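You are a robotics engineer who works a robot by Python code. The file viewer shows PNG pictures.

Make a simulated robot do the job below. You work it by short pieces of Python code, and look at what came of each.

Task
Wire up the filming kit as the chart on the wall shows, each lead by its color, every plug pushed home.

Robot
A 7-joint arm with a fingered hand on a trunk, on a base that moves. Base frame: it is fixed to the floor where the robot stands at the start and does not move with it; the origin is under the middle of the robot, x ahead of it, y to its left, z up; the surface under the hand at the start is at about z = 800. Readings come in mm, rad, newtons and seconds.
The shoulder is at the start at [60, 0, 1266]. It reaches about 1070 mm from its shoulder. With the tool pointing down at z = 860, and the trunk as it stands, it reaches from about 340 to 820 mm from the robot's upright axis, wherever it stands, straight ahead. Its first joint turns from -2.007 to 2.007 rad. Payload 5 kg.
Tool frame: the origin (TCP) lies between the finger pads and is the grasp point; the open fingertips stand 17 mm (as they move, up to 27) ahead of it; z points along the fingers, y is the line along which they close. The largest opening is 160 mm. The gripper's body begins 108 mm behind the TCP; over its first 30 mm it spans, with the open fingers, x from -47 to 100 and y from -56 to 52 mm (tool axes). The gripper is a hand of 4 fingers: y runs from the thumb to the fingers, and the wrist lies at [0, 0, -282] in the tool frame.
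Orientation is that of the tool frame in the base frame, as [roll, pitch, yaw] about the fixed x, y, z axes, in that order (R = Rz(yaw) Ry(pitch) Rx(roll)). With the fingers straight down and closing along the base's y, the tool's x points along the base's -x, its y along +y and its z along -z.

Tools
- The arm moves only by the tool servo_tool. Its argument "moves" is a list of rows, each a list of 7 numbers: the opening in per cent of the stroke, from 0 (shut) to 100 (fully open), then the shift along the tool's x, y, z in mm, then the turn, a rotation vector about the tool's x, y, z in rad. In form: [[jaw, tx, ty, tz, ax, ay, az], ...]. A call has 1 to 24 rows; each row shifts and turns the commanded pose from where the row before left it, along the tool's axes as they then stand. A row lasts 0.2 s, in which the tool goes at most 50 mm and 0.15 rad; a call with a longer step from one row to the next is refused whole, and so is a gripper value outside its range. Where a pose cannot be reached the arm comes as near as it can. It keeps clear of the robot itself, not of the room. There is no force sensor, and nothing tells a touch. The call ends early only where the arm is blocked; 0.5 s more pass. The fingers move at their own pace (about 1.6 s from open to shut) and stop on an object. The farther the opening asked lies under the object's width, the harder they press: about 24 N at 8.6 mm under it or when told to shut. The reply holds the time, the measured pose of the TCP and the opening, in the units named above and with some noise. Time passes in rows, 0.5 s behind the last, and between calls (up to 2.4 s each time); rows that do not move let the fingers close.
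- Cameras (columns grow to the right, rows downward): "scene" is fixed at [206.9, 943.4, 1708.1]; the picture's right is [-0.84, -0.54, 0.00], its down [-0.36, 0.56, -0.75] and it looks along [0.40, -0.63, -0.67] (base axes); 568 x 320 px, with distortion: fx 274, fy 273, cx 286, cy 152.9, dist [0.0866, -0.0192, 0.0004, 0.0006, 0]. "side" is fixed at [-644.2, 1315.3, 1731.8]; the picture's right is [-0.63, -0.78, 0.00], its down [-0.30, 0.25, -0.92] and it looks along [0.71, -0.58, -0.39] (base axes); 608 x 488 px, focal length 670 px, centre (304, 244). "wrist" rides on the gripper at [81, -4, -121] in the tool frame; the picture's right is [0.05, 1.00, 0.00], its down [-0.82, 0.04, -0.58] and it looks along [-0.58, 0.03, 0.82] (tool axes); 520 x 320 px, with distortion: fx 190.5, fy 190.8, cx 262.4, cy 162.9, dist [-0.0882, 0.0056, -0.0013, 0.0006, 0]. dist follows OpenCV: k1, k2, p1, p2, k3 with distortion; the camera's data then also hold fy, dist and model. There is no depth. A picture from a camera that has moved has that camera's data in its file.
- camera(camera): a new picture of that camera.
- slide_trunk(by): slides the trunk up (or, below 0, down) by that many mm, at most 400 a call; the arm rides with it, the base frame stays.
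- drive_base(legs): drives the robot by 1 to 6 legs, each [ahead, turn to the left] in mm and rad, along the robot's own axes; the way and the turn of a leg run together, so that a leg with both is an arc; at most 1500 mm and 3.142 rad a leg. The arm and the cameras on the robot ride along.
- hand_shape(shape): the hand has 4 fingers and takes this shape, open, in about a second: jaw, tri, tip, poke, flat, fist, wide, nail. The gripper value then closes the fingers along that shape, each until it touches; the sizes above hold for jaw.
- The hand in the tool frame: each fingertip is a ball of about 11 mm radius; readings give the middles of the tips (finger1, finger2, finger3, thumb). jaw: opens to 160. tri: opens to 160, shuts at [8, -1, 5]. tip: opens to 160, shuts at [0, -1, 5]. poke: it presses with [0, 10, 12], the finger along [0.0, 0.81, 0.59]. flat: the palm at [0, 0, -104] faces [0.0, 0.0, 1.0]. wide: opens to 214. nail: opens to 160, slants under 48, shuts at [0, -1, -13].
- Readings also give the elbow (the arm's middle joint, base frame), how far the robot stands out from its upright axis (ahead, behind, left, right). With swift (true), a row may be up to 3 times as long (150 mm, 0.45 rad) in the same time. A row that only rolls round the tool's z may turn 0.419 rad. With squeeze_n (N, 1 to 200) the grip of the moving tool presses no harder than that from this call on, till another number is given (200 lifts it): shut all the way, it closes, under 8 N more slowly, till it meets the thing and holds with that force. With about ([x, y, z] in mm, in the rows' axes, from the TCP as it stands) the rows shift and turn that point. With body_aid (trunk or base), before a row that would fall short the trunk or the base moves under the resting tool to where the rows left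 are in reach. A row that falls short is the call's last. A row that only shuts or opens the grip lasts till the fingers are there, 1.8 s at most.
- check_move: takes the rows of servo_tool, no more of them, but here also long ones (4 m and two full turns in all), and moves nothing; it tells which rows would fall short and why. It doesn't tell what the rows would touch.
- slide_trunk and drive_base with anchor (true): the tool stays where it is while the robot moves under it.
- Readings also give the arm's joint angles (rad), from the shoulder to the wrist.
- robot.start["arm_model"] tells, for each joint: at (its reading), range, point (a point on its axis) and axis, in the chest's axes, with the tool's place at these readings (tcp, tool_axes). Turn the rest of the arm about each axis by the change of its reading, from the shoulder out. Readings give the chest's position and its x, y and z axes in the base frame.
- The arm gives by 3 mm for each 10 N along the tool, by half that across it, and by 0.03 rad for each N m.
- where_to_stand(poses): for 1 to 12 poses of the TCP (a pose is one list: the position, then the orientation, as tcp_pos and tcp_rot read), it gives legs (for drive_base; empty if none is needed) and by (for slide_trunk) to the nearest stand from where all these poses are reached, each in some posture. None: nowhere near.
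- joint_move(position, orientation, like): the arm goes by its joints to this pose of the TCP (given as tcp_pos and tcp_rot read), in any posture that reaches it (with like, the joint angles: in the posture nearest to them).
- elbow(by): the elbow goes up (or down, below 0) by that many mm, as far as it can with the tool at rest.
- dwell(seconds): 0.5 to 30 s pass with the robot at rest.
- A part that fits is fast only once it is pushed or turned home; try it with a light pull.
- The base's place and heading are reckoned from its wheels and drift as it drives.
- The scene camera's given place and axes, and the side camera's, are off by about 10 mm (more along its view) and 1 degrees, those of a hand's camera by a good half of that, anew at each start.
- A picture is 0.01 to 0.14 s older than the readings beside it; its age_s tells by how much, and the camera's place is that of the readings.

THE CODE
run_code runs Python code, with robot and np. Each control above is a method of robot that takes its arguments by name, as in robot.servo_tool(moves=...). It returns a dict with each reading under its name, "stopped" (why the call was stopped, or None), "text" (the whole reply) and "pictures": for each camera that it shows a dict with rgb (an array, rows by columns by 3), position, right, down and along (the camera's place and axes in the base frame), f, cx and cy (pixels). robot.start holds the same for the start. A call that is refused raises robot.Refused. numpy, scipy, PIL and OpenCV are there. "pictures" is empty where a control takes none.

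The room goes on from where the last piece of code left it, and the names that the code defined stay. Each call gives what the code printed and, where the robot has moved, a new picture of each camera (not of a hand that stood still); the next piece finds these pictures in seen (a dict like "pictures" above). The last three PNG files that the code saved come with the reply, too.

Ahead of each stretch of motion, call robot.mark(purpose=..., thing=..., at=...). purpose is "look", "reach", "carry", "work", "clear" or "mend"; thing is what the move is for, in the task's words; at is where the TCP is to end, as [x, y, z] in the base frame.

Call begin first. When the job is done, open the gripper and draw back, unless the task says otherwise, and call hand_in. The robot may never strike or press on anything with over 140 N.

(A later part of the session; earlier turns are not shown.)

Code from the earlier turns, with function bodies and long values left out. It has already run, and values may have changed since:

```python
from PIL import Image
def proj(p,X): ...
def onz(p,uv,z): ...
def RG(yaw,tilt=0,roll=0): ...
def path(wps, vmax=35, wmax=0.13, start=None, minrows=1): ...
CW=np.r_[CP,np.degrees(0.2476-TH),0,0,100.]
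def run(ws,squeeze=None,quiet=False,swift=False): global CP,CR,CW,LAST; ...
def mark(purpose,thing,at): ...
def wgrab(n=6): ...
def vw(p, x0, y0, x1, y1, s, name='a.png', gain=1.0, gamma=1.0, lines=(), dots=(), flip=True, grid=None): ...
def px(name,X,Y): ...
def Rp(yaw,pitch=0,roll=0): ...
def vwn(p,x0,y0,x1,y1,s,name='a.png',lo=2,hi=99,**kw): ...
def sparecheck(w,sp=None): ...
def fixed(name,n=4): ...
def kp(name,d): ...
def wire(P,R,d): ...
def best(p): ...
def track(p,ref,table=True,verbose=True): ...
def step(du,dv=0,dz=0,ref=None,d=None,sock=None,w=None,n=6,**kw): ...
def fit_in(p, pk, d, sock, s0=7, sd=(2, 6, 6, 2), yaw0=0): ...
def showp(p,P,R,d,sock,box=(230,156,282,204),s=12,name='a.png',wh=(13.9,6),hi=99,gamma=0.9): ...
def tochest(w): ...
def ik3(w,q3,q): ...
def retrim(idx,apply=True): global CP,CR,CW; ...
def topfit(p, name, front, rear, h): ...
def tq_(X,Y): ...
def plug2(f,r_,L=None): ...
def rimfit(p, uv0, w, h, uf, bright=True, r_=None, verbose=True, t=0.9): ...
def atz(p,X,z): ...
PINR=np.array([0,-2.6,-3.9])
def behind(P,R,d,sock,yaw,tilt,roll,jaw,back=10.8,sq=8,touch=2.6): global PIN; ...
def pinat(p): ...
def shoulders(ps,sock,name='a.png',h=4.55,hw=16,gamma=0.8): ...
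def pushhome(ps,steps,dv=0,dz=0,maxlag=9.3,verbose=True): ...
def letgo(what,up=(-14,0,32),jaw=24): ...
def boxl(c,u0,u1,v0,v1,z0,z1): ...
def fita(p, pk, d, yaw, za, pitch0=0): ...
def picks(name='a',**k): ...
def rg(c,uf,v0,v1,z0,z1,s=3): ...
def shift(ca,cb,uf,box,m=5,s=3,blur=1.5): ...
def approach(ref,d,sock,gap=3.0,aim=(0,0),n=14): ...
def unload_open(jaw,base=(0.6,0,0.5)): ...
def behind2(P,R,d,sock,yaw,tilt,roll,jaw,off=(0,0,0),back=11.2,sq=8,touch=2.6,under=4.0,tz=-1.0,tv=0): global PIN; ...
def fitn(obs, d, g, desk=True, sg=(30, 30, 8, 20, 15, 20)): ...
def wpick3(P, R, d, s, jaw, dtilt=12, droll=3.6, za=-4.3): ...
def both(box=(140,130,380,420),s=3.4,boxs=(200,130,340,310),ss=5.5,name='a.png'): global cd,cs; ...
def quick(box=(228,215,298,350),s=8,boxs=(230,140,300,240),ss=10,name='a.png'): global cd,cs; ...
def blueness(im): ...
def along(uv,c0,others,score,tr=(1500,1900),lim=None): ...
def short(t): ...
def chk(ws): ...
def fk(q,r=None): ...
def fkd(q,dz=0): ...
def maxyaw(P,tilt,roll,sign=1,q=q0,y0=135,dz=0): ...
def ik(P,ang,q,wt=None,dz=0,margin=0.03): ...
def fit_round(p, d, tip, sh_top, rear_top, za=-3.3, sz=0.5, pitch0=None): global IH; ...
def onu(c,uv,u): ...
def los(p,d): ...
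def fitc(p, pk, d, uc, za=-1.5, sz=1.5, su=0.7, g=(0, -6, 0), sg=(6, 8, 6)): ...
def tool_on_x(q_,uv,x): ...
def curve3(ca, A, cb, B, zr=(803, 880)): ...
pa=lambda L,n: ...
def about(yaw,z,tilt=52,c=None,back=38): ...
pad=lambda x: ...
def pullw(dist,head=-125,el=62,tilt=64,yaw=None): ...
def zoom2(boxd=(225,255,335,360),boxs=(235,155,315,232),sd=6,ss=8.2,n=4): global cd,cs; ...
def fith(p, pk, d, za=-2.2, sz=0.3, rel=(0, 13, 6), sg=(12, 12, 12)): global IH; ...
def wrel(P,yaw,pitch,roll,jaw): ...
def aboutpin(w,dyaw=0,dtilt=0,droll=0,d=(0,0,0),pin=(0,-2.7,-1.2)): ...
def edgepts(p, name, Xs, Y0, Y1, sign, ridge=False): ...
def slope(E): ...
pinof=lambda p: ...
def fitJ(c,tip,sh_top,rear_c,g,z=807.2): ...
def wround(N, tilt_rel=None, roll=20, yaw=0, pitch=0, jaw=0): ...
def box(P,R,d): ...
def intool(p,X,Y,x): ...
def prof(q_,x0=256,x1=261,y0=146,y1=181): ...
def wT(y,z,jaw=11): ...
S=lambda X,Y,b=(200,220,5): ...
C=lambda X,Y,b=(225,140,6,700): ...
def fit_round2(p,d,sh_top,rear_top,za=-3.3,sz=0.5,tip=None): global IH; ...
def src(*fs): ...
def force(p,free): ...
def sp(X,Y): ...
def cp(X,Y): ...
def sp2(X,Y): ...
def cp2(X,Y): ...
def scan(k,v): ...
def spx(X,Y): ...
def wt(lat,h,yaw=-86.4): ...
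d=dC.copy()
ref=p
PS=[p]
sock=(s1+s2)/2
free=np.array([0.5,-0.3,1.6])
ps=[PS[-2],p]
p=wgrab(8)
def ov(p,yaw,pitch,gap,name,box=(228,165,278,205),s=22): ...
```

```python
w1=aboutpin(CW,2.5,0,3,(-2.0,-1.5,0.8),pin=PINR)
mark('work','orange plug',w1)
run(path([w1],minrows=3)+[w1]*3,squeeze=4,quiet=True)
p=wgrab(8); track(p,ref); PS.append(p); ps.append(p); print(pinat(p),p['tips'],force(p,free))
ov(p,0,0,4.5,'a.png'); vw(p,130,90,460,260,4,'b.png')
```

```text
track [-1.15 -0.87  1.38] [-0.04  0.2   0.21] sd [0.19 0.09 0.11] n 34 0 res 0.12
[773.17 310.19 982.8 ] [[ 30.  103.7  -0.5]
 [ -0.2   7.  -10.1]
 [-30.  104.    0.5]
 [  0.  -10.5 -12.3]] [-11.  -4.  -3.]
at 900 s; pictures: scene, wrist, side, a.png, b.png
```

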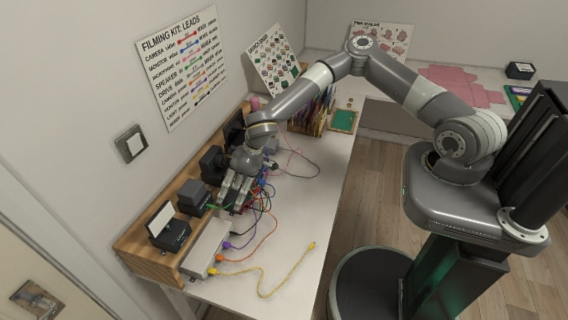

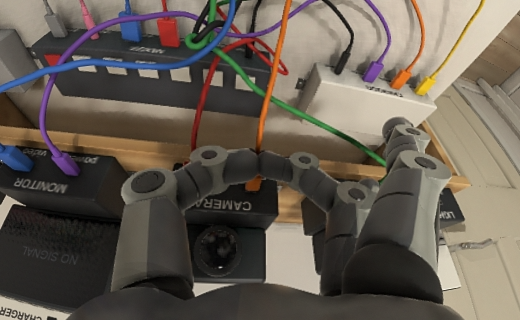

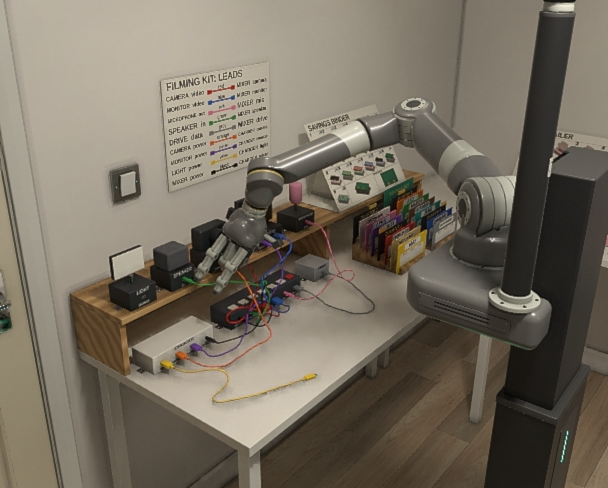

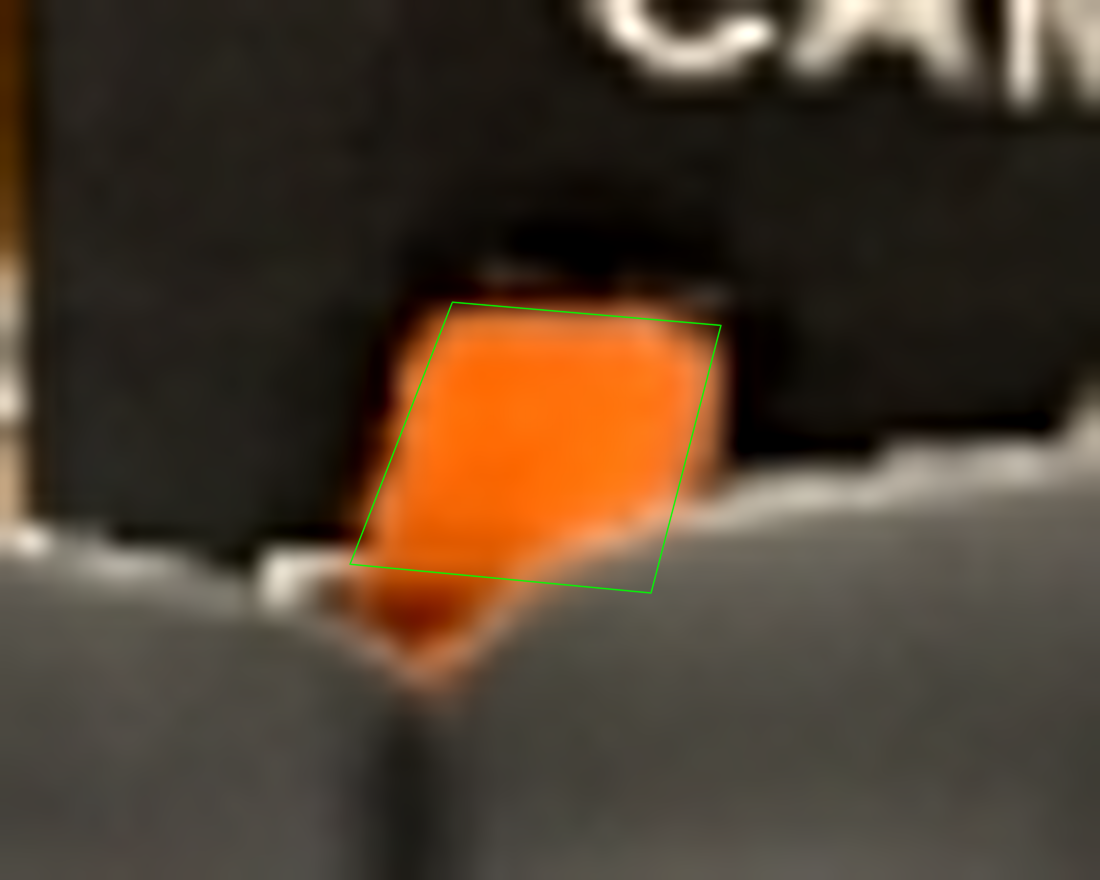

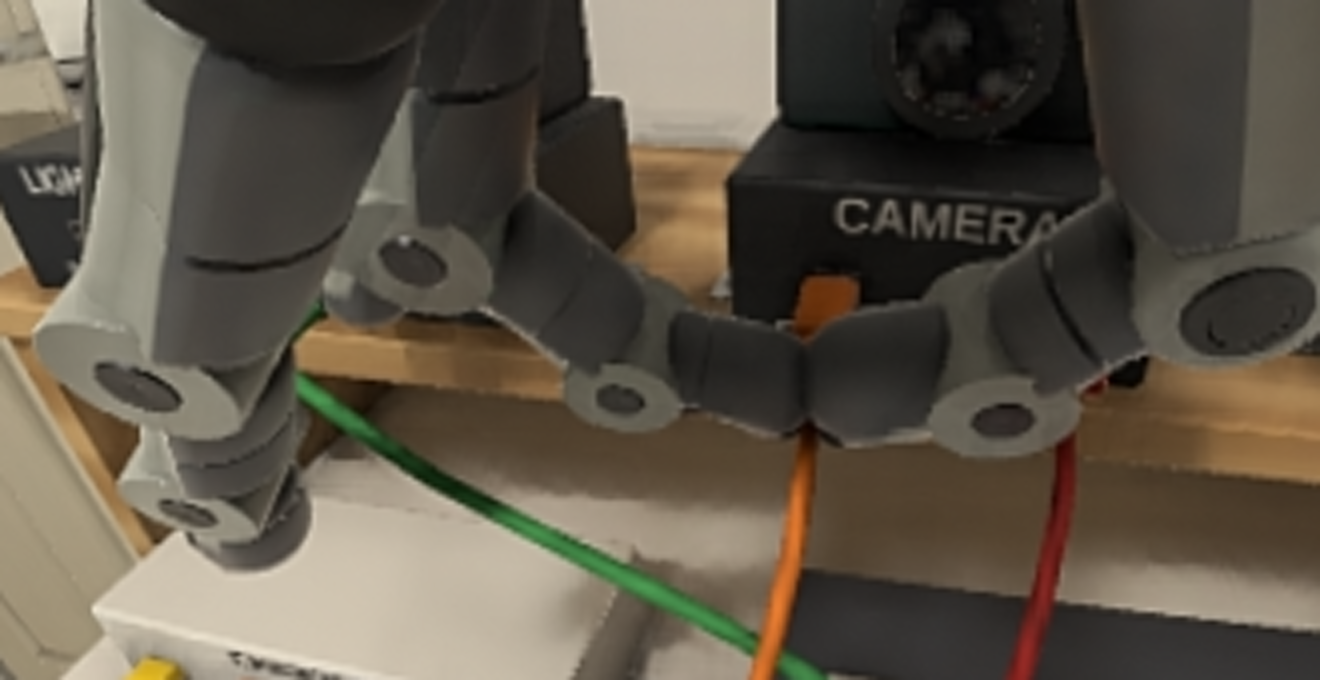

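```python
pushhome(ps,[2.5],dv=1.4,dz=0.4); p=ps[-1]; print(force(p,free),p['tips'])
ov(p,0,0,4.5,'a.png')
```

```text
pin [774.74 312.23 983.53] lag [-2.1 -0.2  1.7] raw [-1.5 -0.2  1.7] rot [-0.05  0.14  0.22]
[-16.   1.  -2.] [[ 29.9 104.8  -0.1]
 [ -0.2   7.  -10.1]
 [-29.9 104.6  -0.4]
 [  0.  -10.5 -12.3]]
at 901 s; pictures: scene, wrist, side, a.png
```

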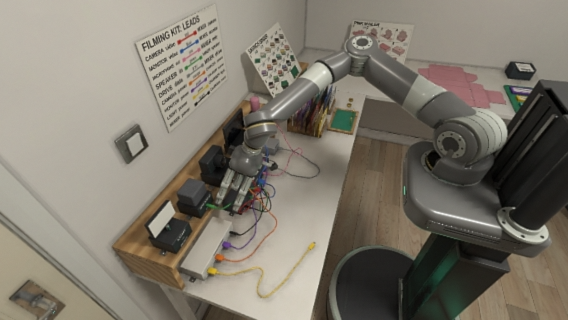

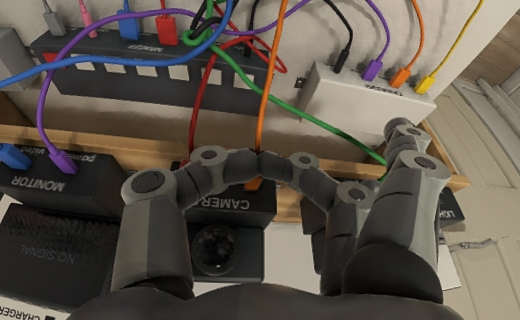

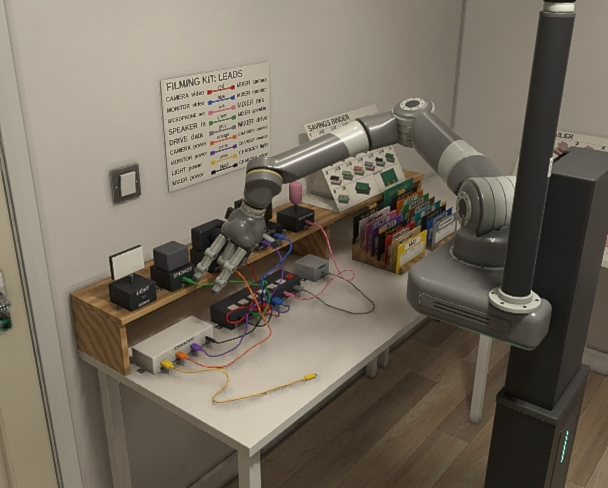

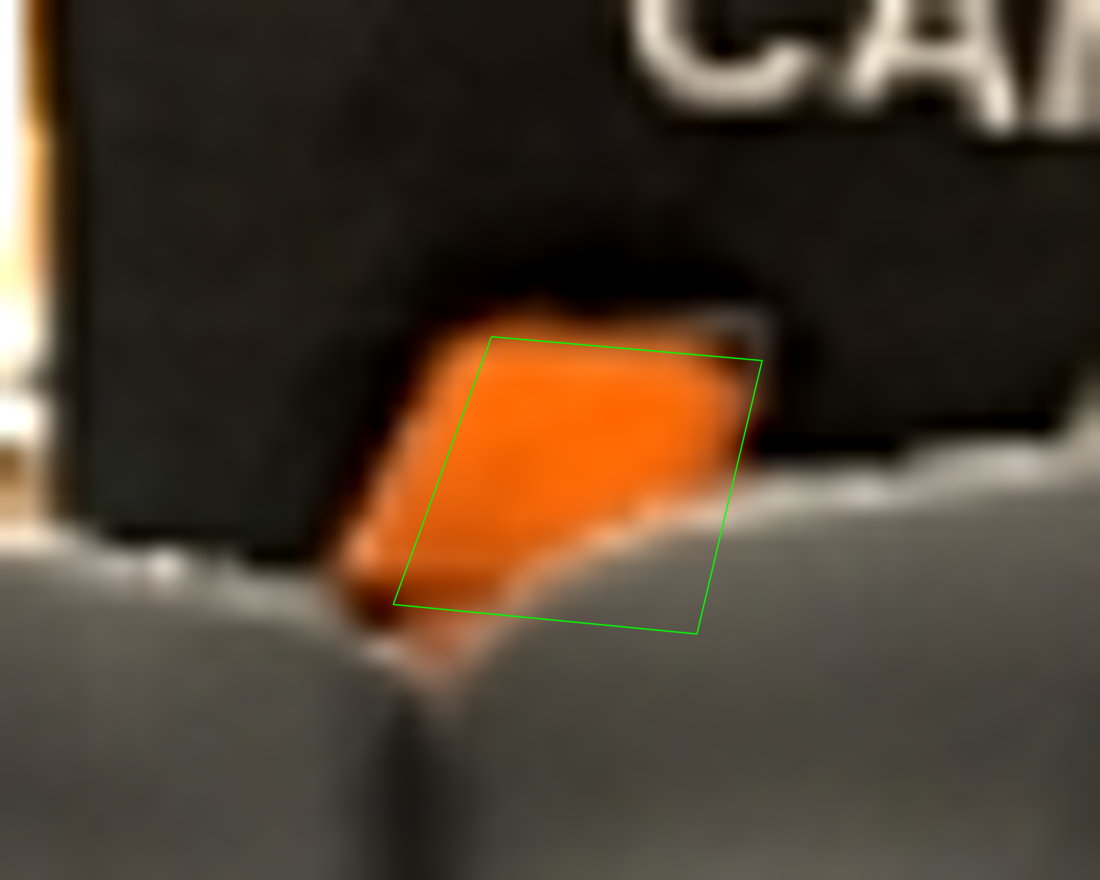

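```python
c=best(p)
vwn(p,30,125,100,185,14,'a.png',gamma=0.8)
vwn(p,350,15,470,105,10,'b.png',gamma=0.9)
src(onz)
```

```text
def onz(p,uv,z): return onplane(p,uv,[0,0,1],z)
at 901 s; pictures: a.png, b.png
```

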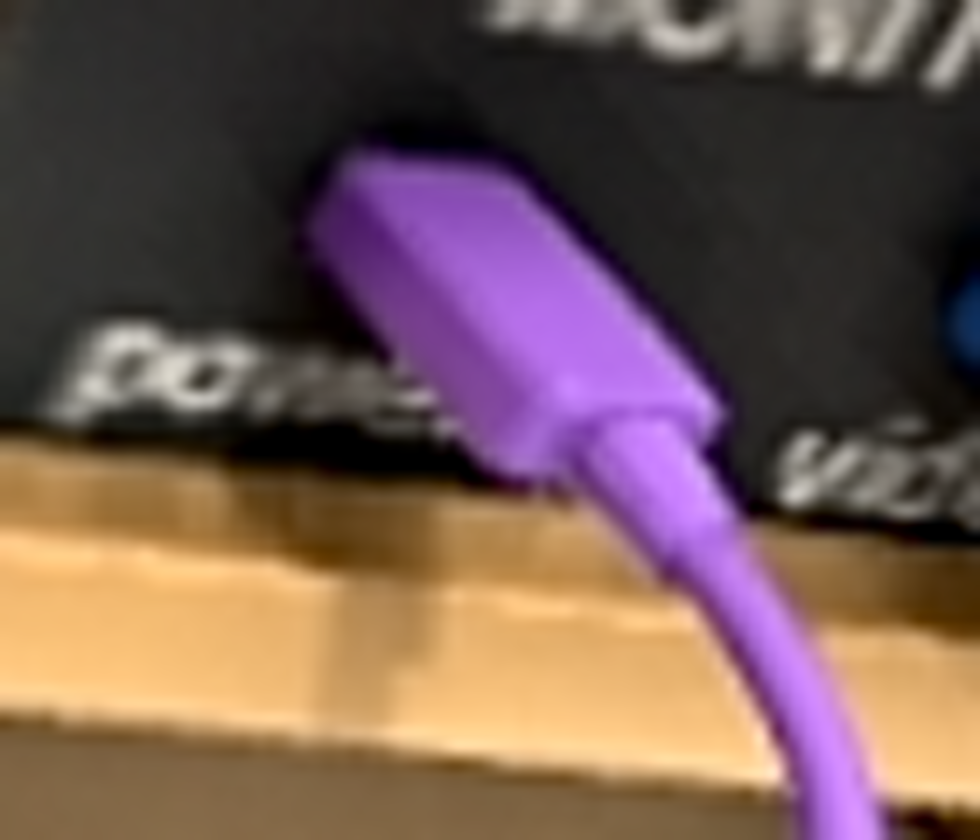

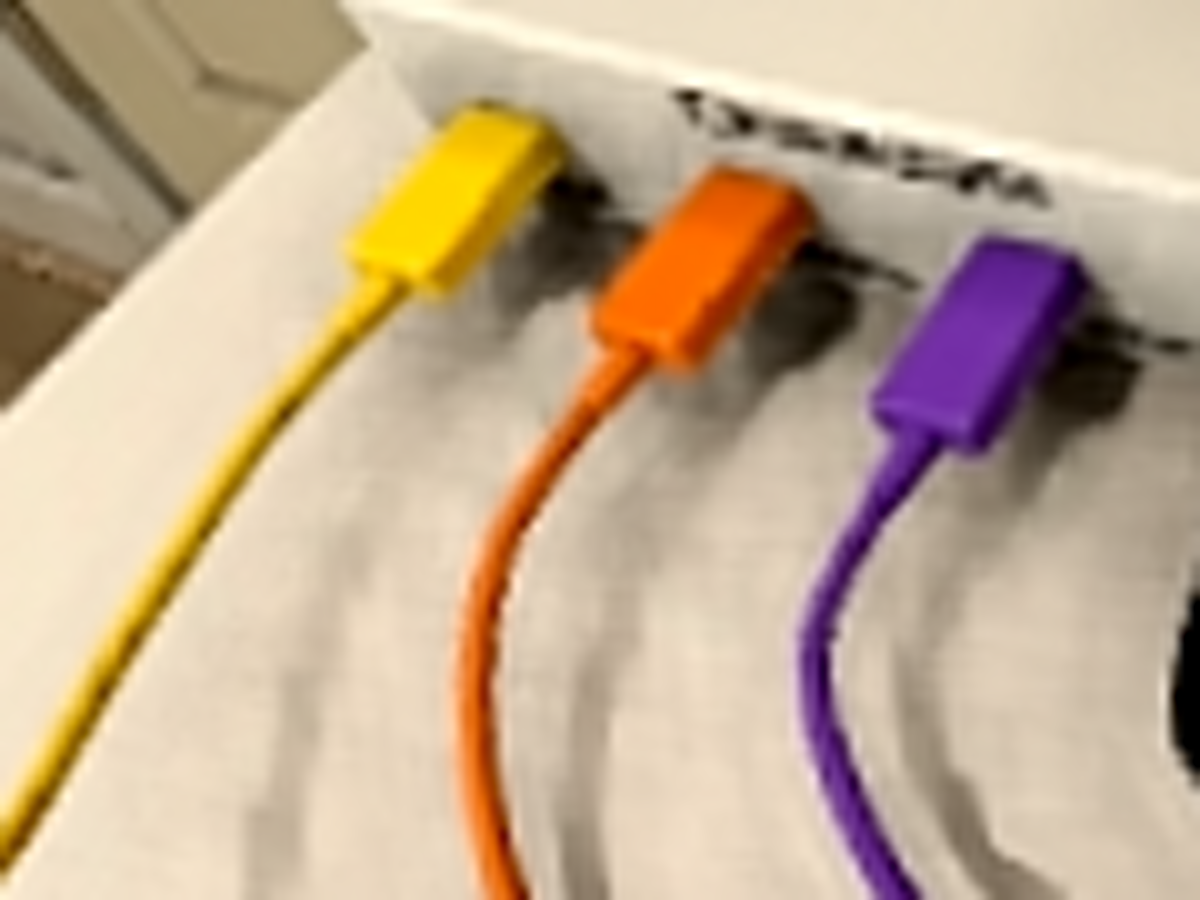

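```python
for n,xy,z in (('rear top mid',(640,400),988.5),('boot end',(705,548),985.5),('front top',(425,160),988.5),('bootL',(665,575),985.5),('bootR',(738,520),985.5)):
    print(n,onz(c,px('a',*xy),z).round(1))
# fit the orange plug
a=vwn(p,228,165,278,205,22,'a.png')
pk=picks('a',flt=(455,335),frt=(735,368),rlt=(345,565))
P,R=fit_in(p,pk,d,sock,s0=4.5,sd=(1.5,6,4,2))
print(pinat(p))
```

```text
rear top mid [796.3 142.2 988.5]
boot end [785.4 143.8 985.5]
front top [826.  137.6 988.5]
bootL [782.  148.9 985.5]
bootR [788.9 139.  985.5]
gap 6.2 yaw -1.9 pitch -3.9 roll 0.0 [0.71 0.03 0.17] cost 4.8 rear [793.  314.3 987.7]
[774.74 312.23 983.53]
at 901 s; pictures: a.png
```

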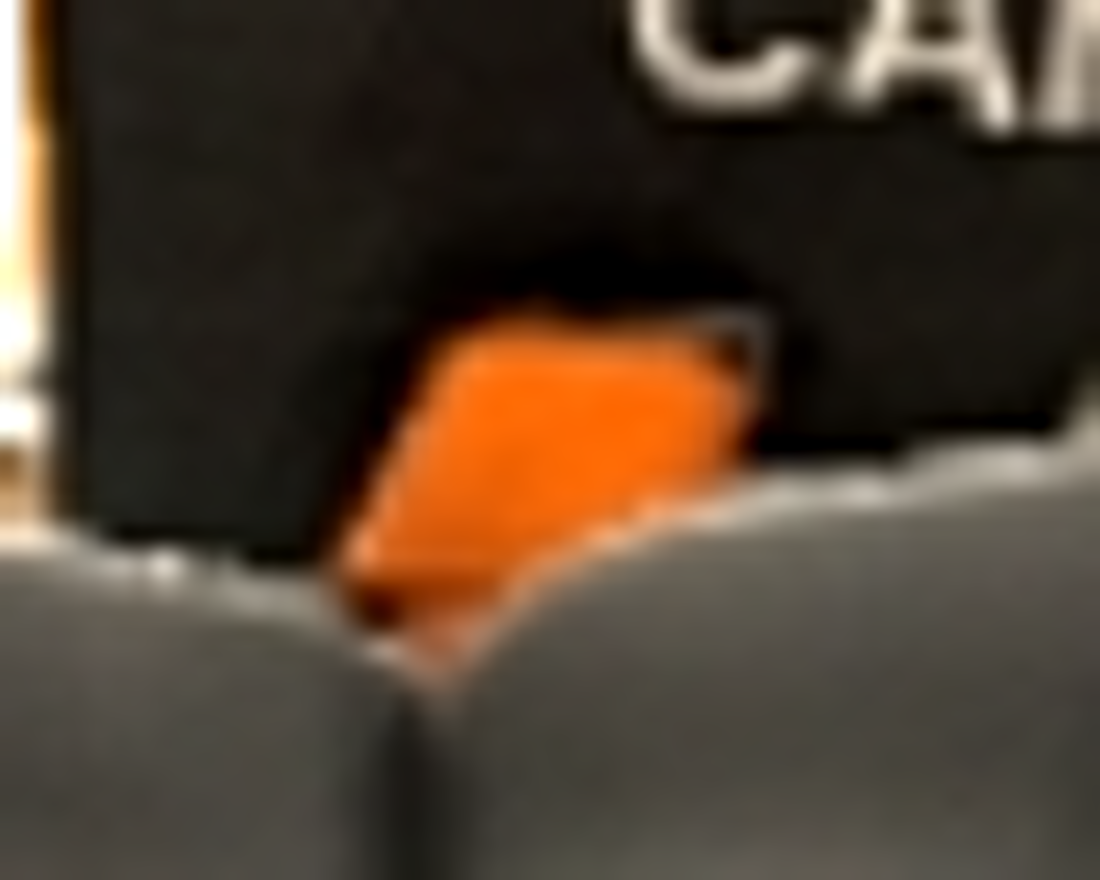

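```python
w1=aboutpin(CW,-1.5,0,-1,(2.0,-1.0,-1.2),pin=PINR)
run([w1],squeeze=2,quiet=True)
p=wgrab(8); track(p,ref); PS.append(p); ps.append(p); print(pinat(p),p['tips'],force(p,free))
ov(p,0,0,4.5,'b.png'); a=vwn(p,228,165,278,205,22,'a.png')
```

```text
track [-0.55 -0.51  1.97] [0.02 0.21 0.15] sd [0.15 0.08 0.08] n 34 2 res 0.13
[778.27 310.95 982.58] [[ 29.9 109.3  -3.5]
 [ -0.7   6.6 -11.5]
 [-30.  108.9  -3.2]
 [ -0.4 -11.4 -11.5]] [-6. -1.  0.]
at 901 s; pictures: scene, wrist, side, b.png, a.png
```

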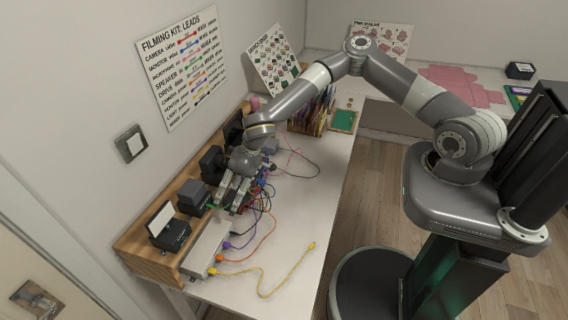

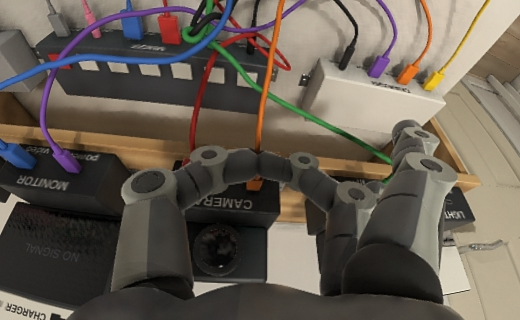

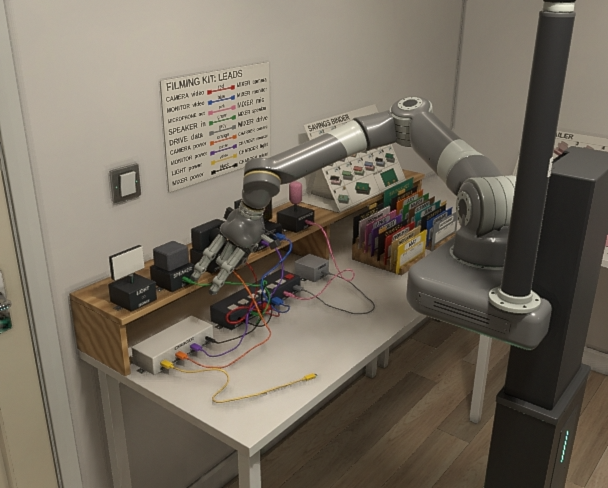

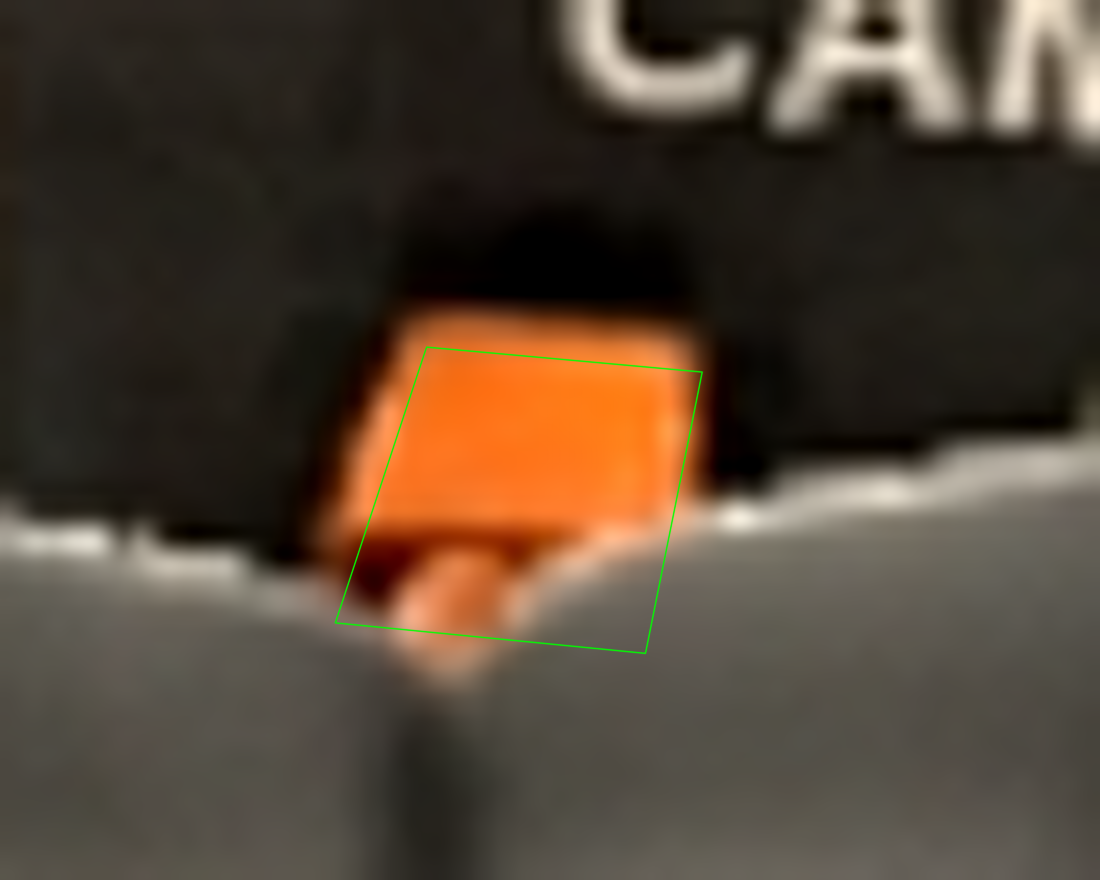

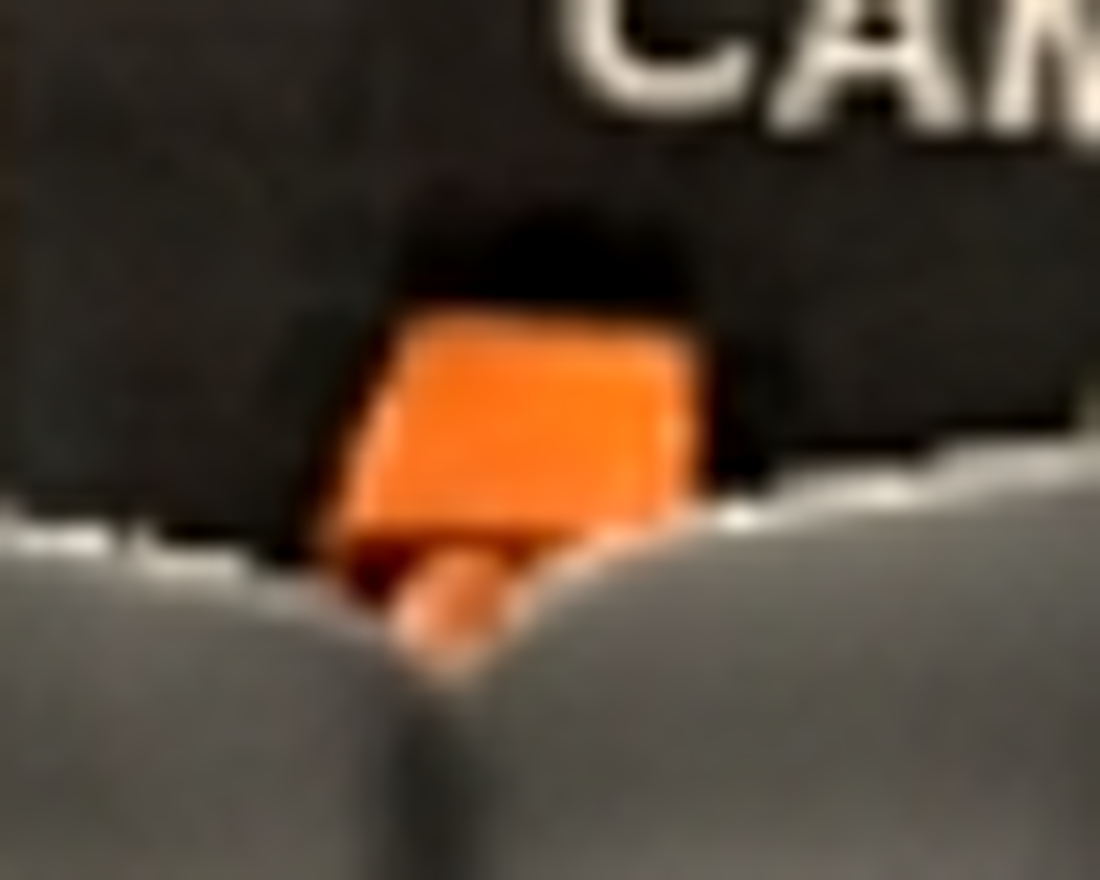

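```python
pk=picks('a',flt=(412,322),frt=(690,338),rlt=(335,528))
for s0 in (1,3,5):
    P,R=fit_in(p,pk,d,sock,s0=s0,sd=(0.5,6,10,2))
P,R=fit_in(p,pk,d,sock,s0=3,sd=(3,6,10,2))
showp(p,P,R,d,sock,box=(228,165,278,205),s=14,name='b.png',wh=(10.2,4))
shoulders(ps[-4:],sock,'c.png',h=3)
cd=fixed('side',4); vw(cd,185,235,265,300,12,'a.png',flip=False,gamma=0.7);
```

```text
gap 1.3 yaw 0.4 pitch -5.8 roll -1.3 [ 0.66 -0.29  0.16] cost 3.8 rear [797.8 313.  987.8]
gap 3.0 yaw 0.6 pitch -6.5 roll -1.3 [0.56 0.1  0.08] cost 2.3 rear [796.2 312.8 988.7]
gap 4.8 yaw 0.8 pitch -7.3 roll -1.3 [0.46 0.46 0.  ] cost 3.3 rear [794.5 312.6 989.7]
gap 3.1 yaw 0.6 pitch -6.5 roll -1.3 [0.55 0.13 0.07] cost 2.3 rear [796.1 312.8 988.8]
at 901 s; pictures: b.png, c.png, a.png
```

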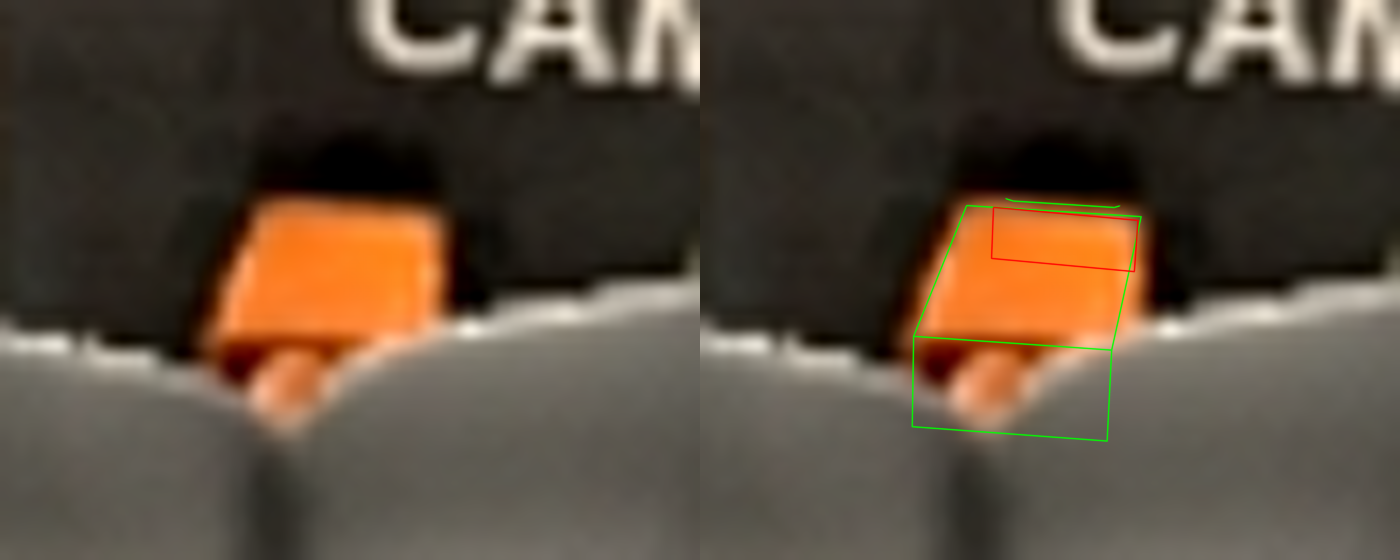

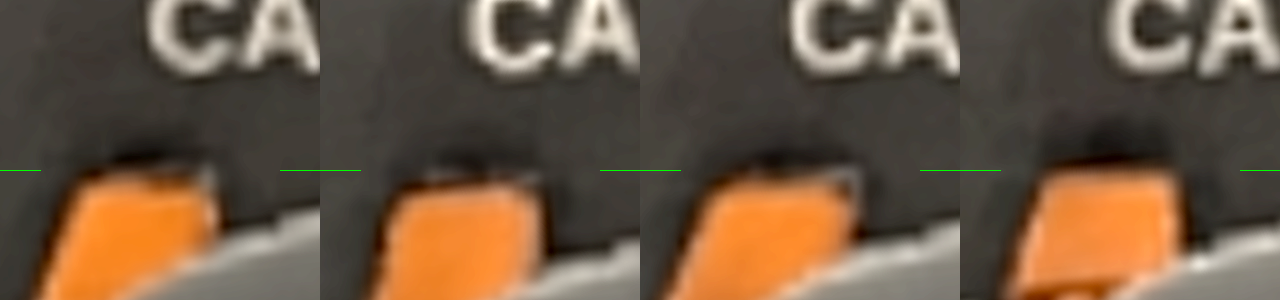

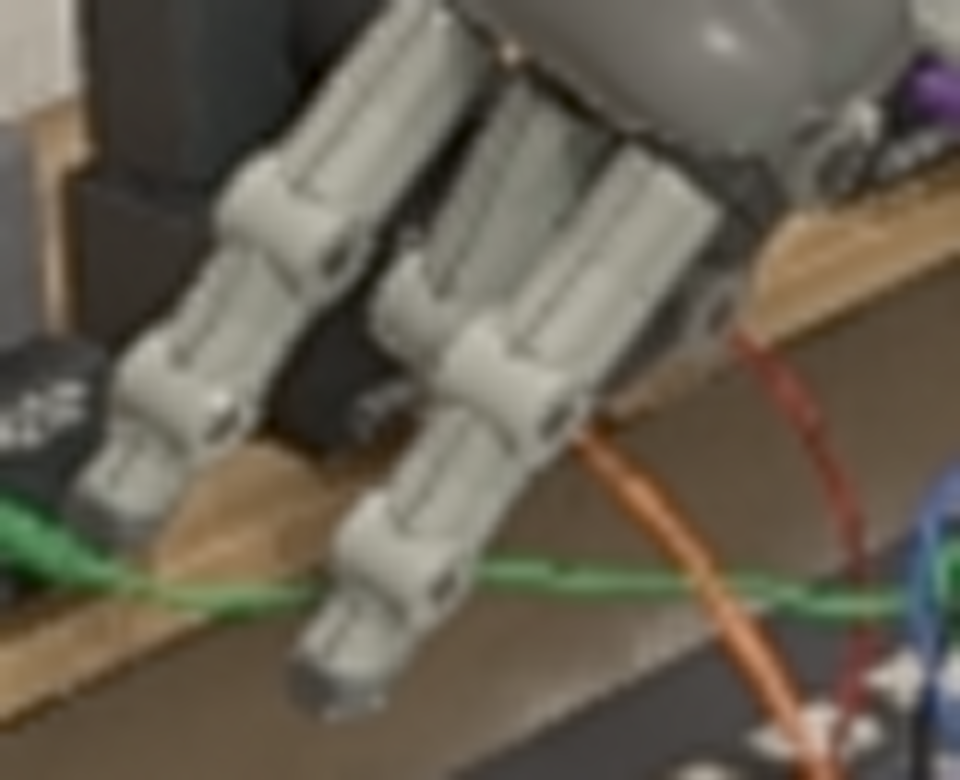

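```python
w1=aboutpin(CW,-0.5,0,-1,(0.5,0.3,-3.0),pin=PINR)
run([CW.copy()]*4+path([w1],minrows=3),squeeze=8,quiet=True)
p=wgrab(8); track(p,ref); PS.append(p); ps.append(p); print(pinat(p),p['tips'],force(p,free))
ov(p,0,0,2,'b.png'); a=vwn(p,228,165,278,205,22,'a.png')
```

```text
track [-1.29 -1.4   2.07] [0.05 0.43 0.12] sd [0.08 0.08 0.07] n 37 0 res 0.14
[778.04 310.36 979.68] [[ 30.9  94.2   4.4]
 [ -0.2   5.9 -10.2]
 [-30.2  94.3   4.8]
 [ -0.4 -11.4 -11.5]] [-11.  -7.  -0.]
at 903 s; pictures: scene, wrist, side, b.png, a.png
```

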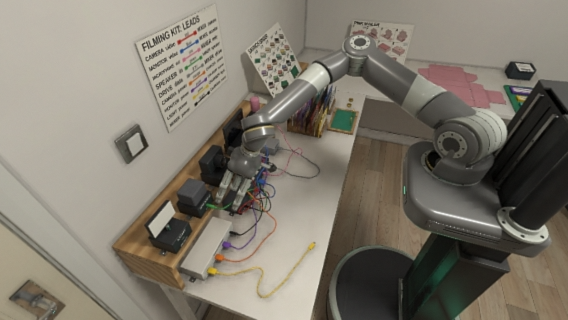

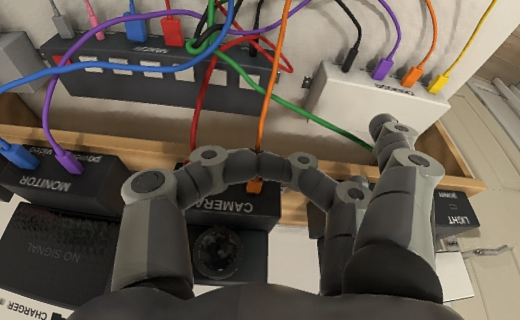

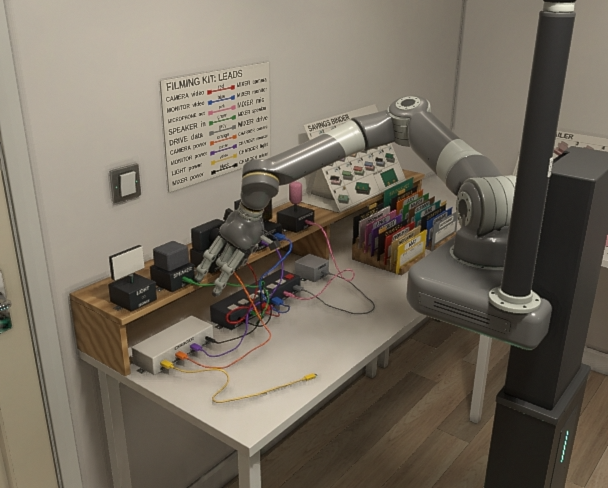

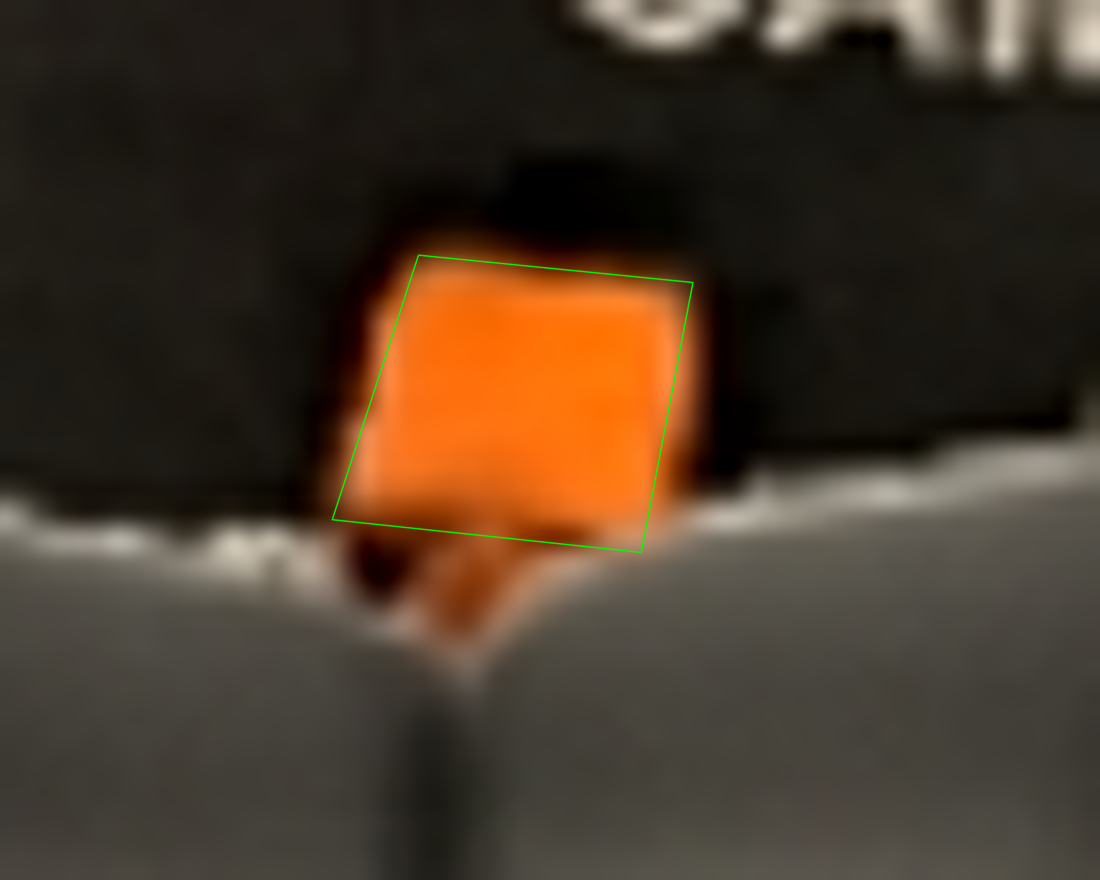

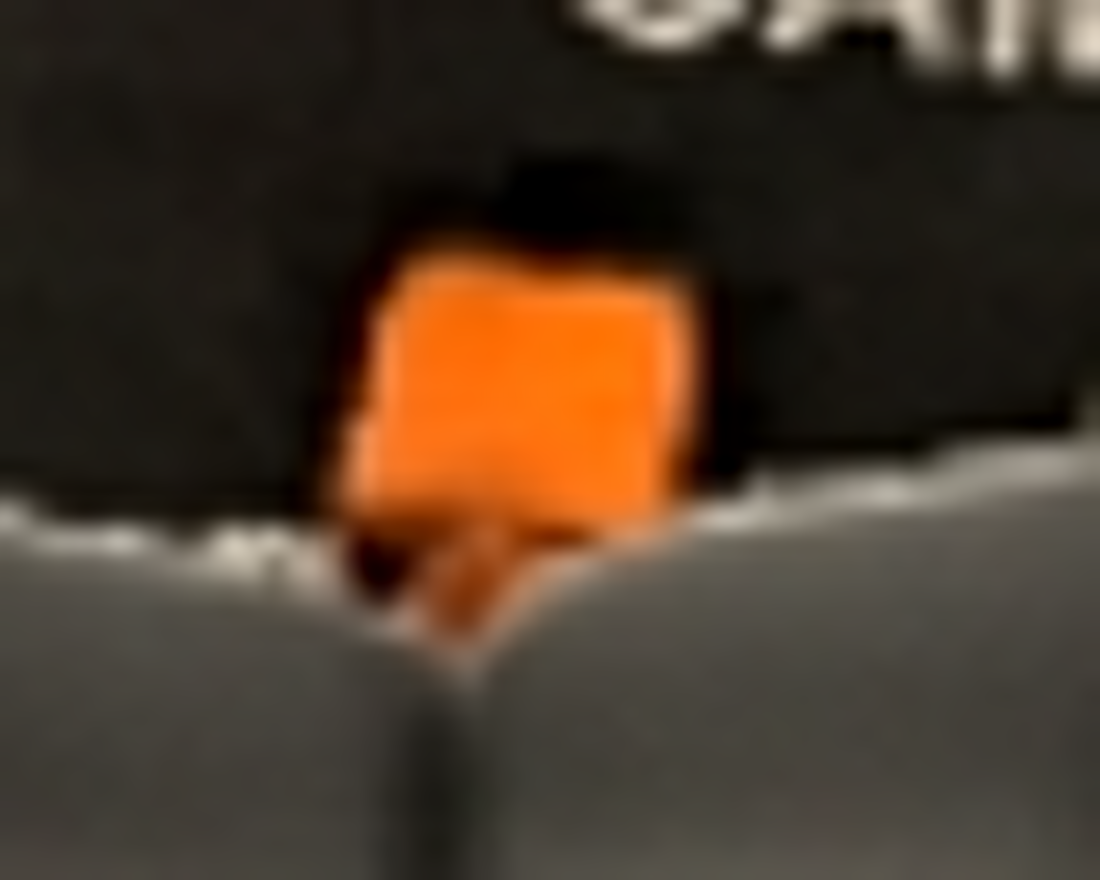

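```python
pushhome(ps,[2.5],dv=0.7,dz=-0.3); p=ps[-1]; print(force(p,free),p['tips'])
ov(p,0,0,0,'b.png'); shoulders(ps[-4:],sock,'c.png',h=3)
```

```text
pin [779.96 311.43 978.25] lag [-1.9 -1.   0.9] raw [-2.8 -0.8  1.4] rot [0.03 0.37 0.12]
[-16.  -5.  -5.] [[ 30.9  94.2   4.4]
 [ -0.2   5.9 -10.2]
 [-30.2  94.3   4.8]
 [ -0.4 -11.4 -11.5]]
at 904 s; pictures: scene, wrist, side, b.png, c.png
```

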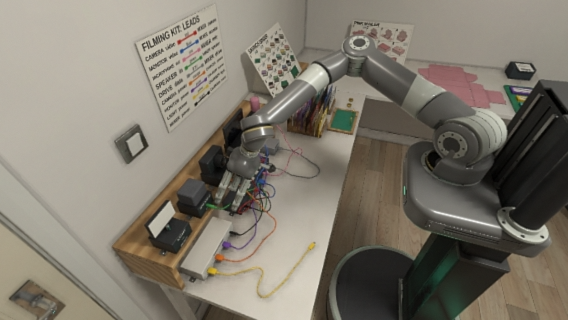

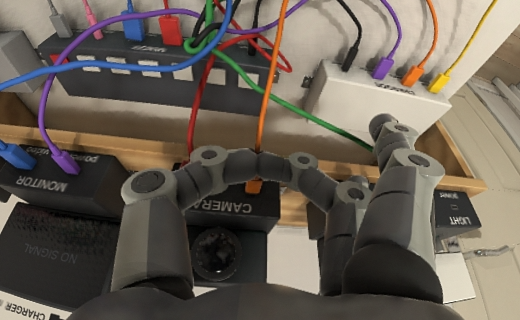

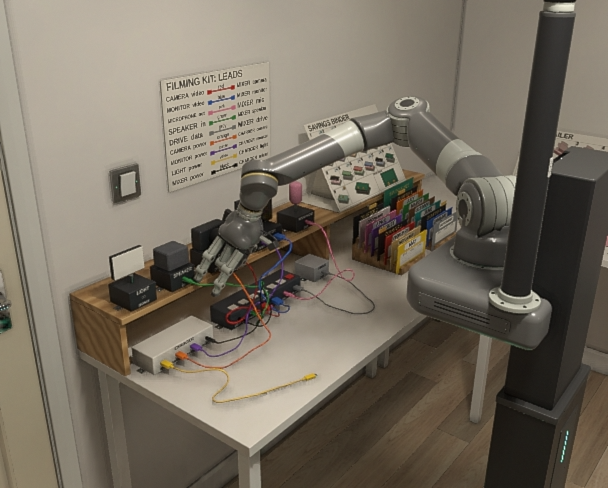

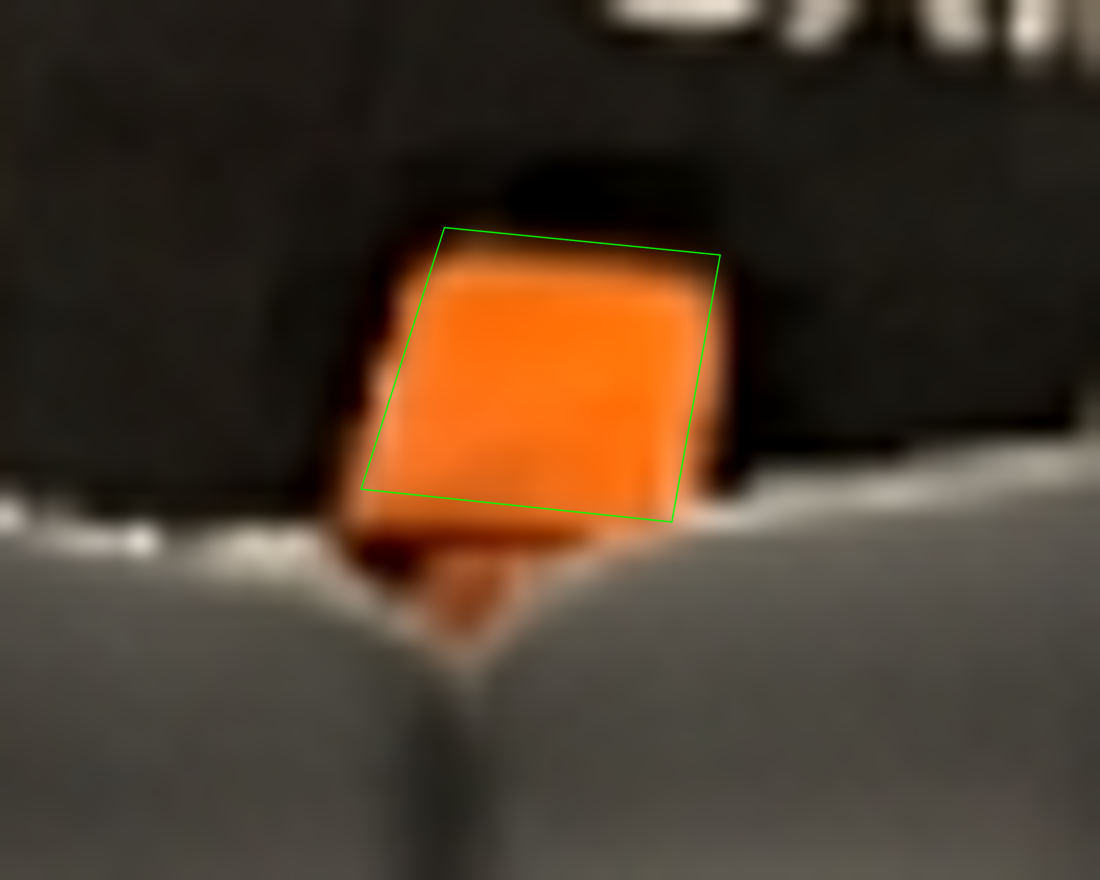

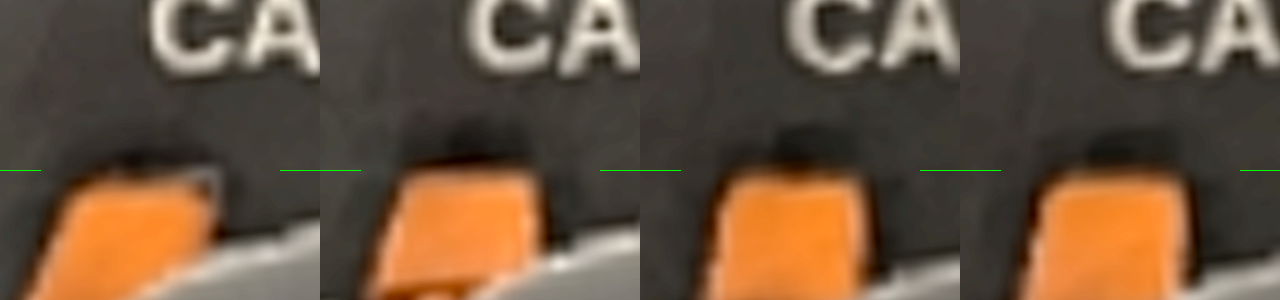

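```python
pushhome(ps,[2.8],dv=0.2,dz=0.9); p=ps[-1]; print(force(p,free),p['tips'])
ov(p,0,0,0,'b.png'); shoulders(ps[-4:],sock,'c.png',h=3)
```

```text
pin [781.3  311.56 978.73] lag [-3.3 -1.1  0.5] raw [-5.2 -0.7  0.2] rot [0.05 0.5  0.14]
[-25.  -5.  -8.] [[ 30.9  94.2   4.4]
 [ -0.2   5.9 -10.2]
 [-30.2  94.3   4.8]
 [  0.5 -10.7 -12.4]]
at 905 s; pictures: scene, wrist, side, b.png, c.png
```

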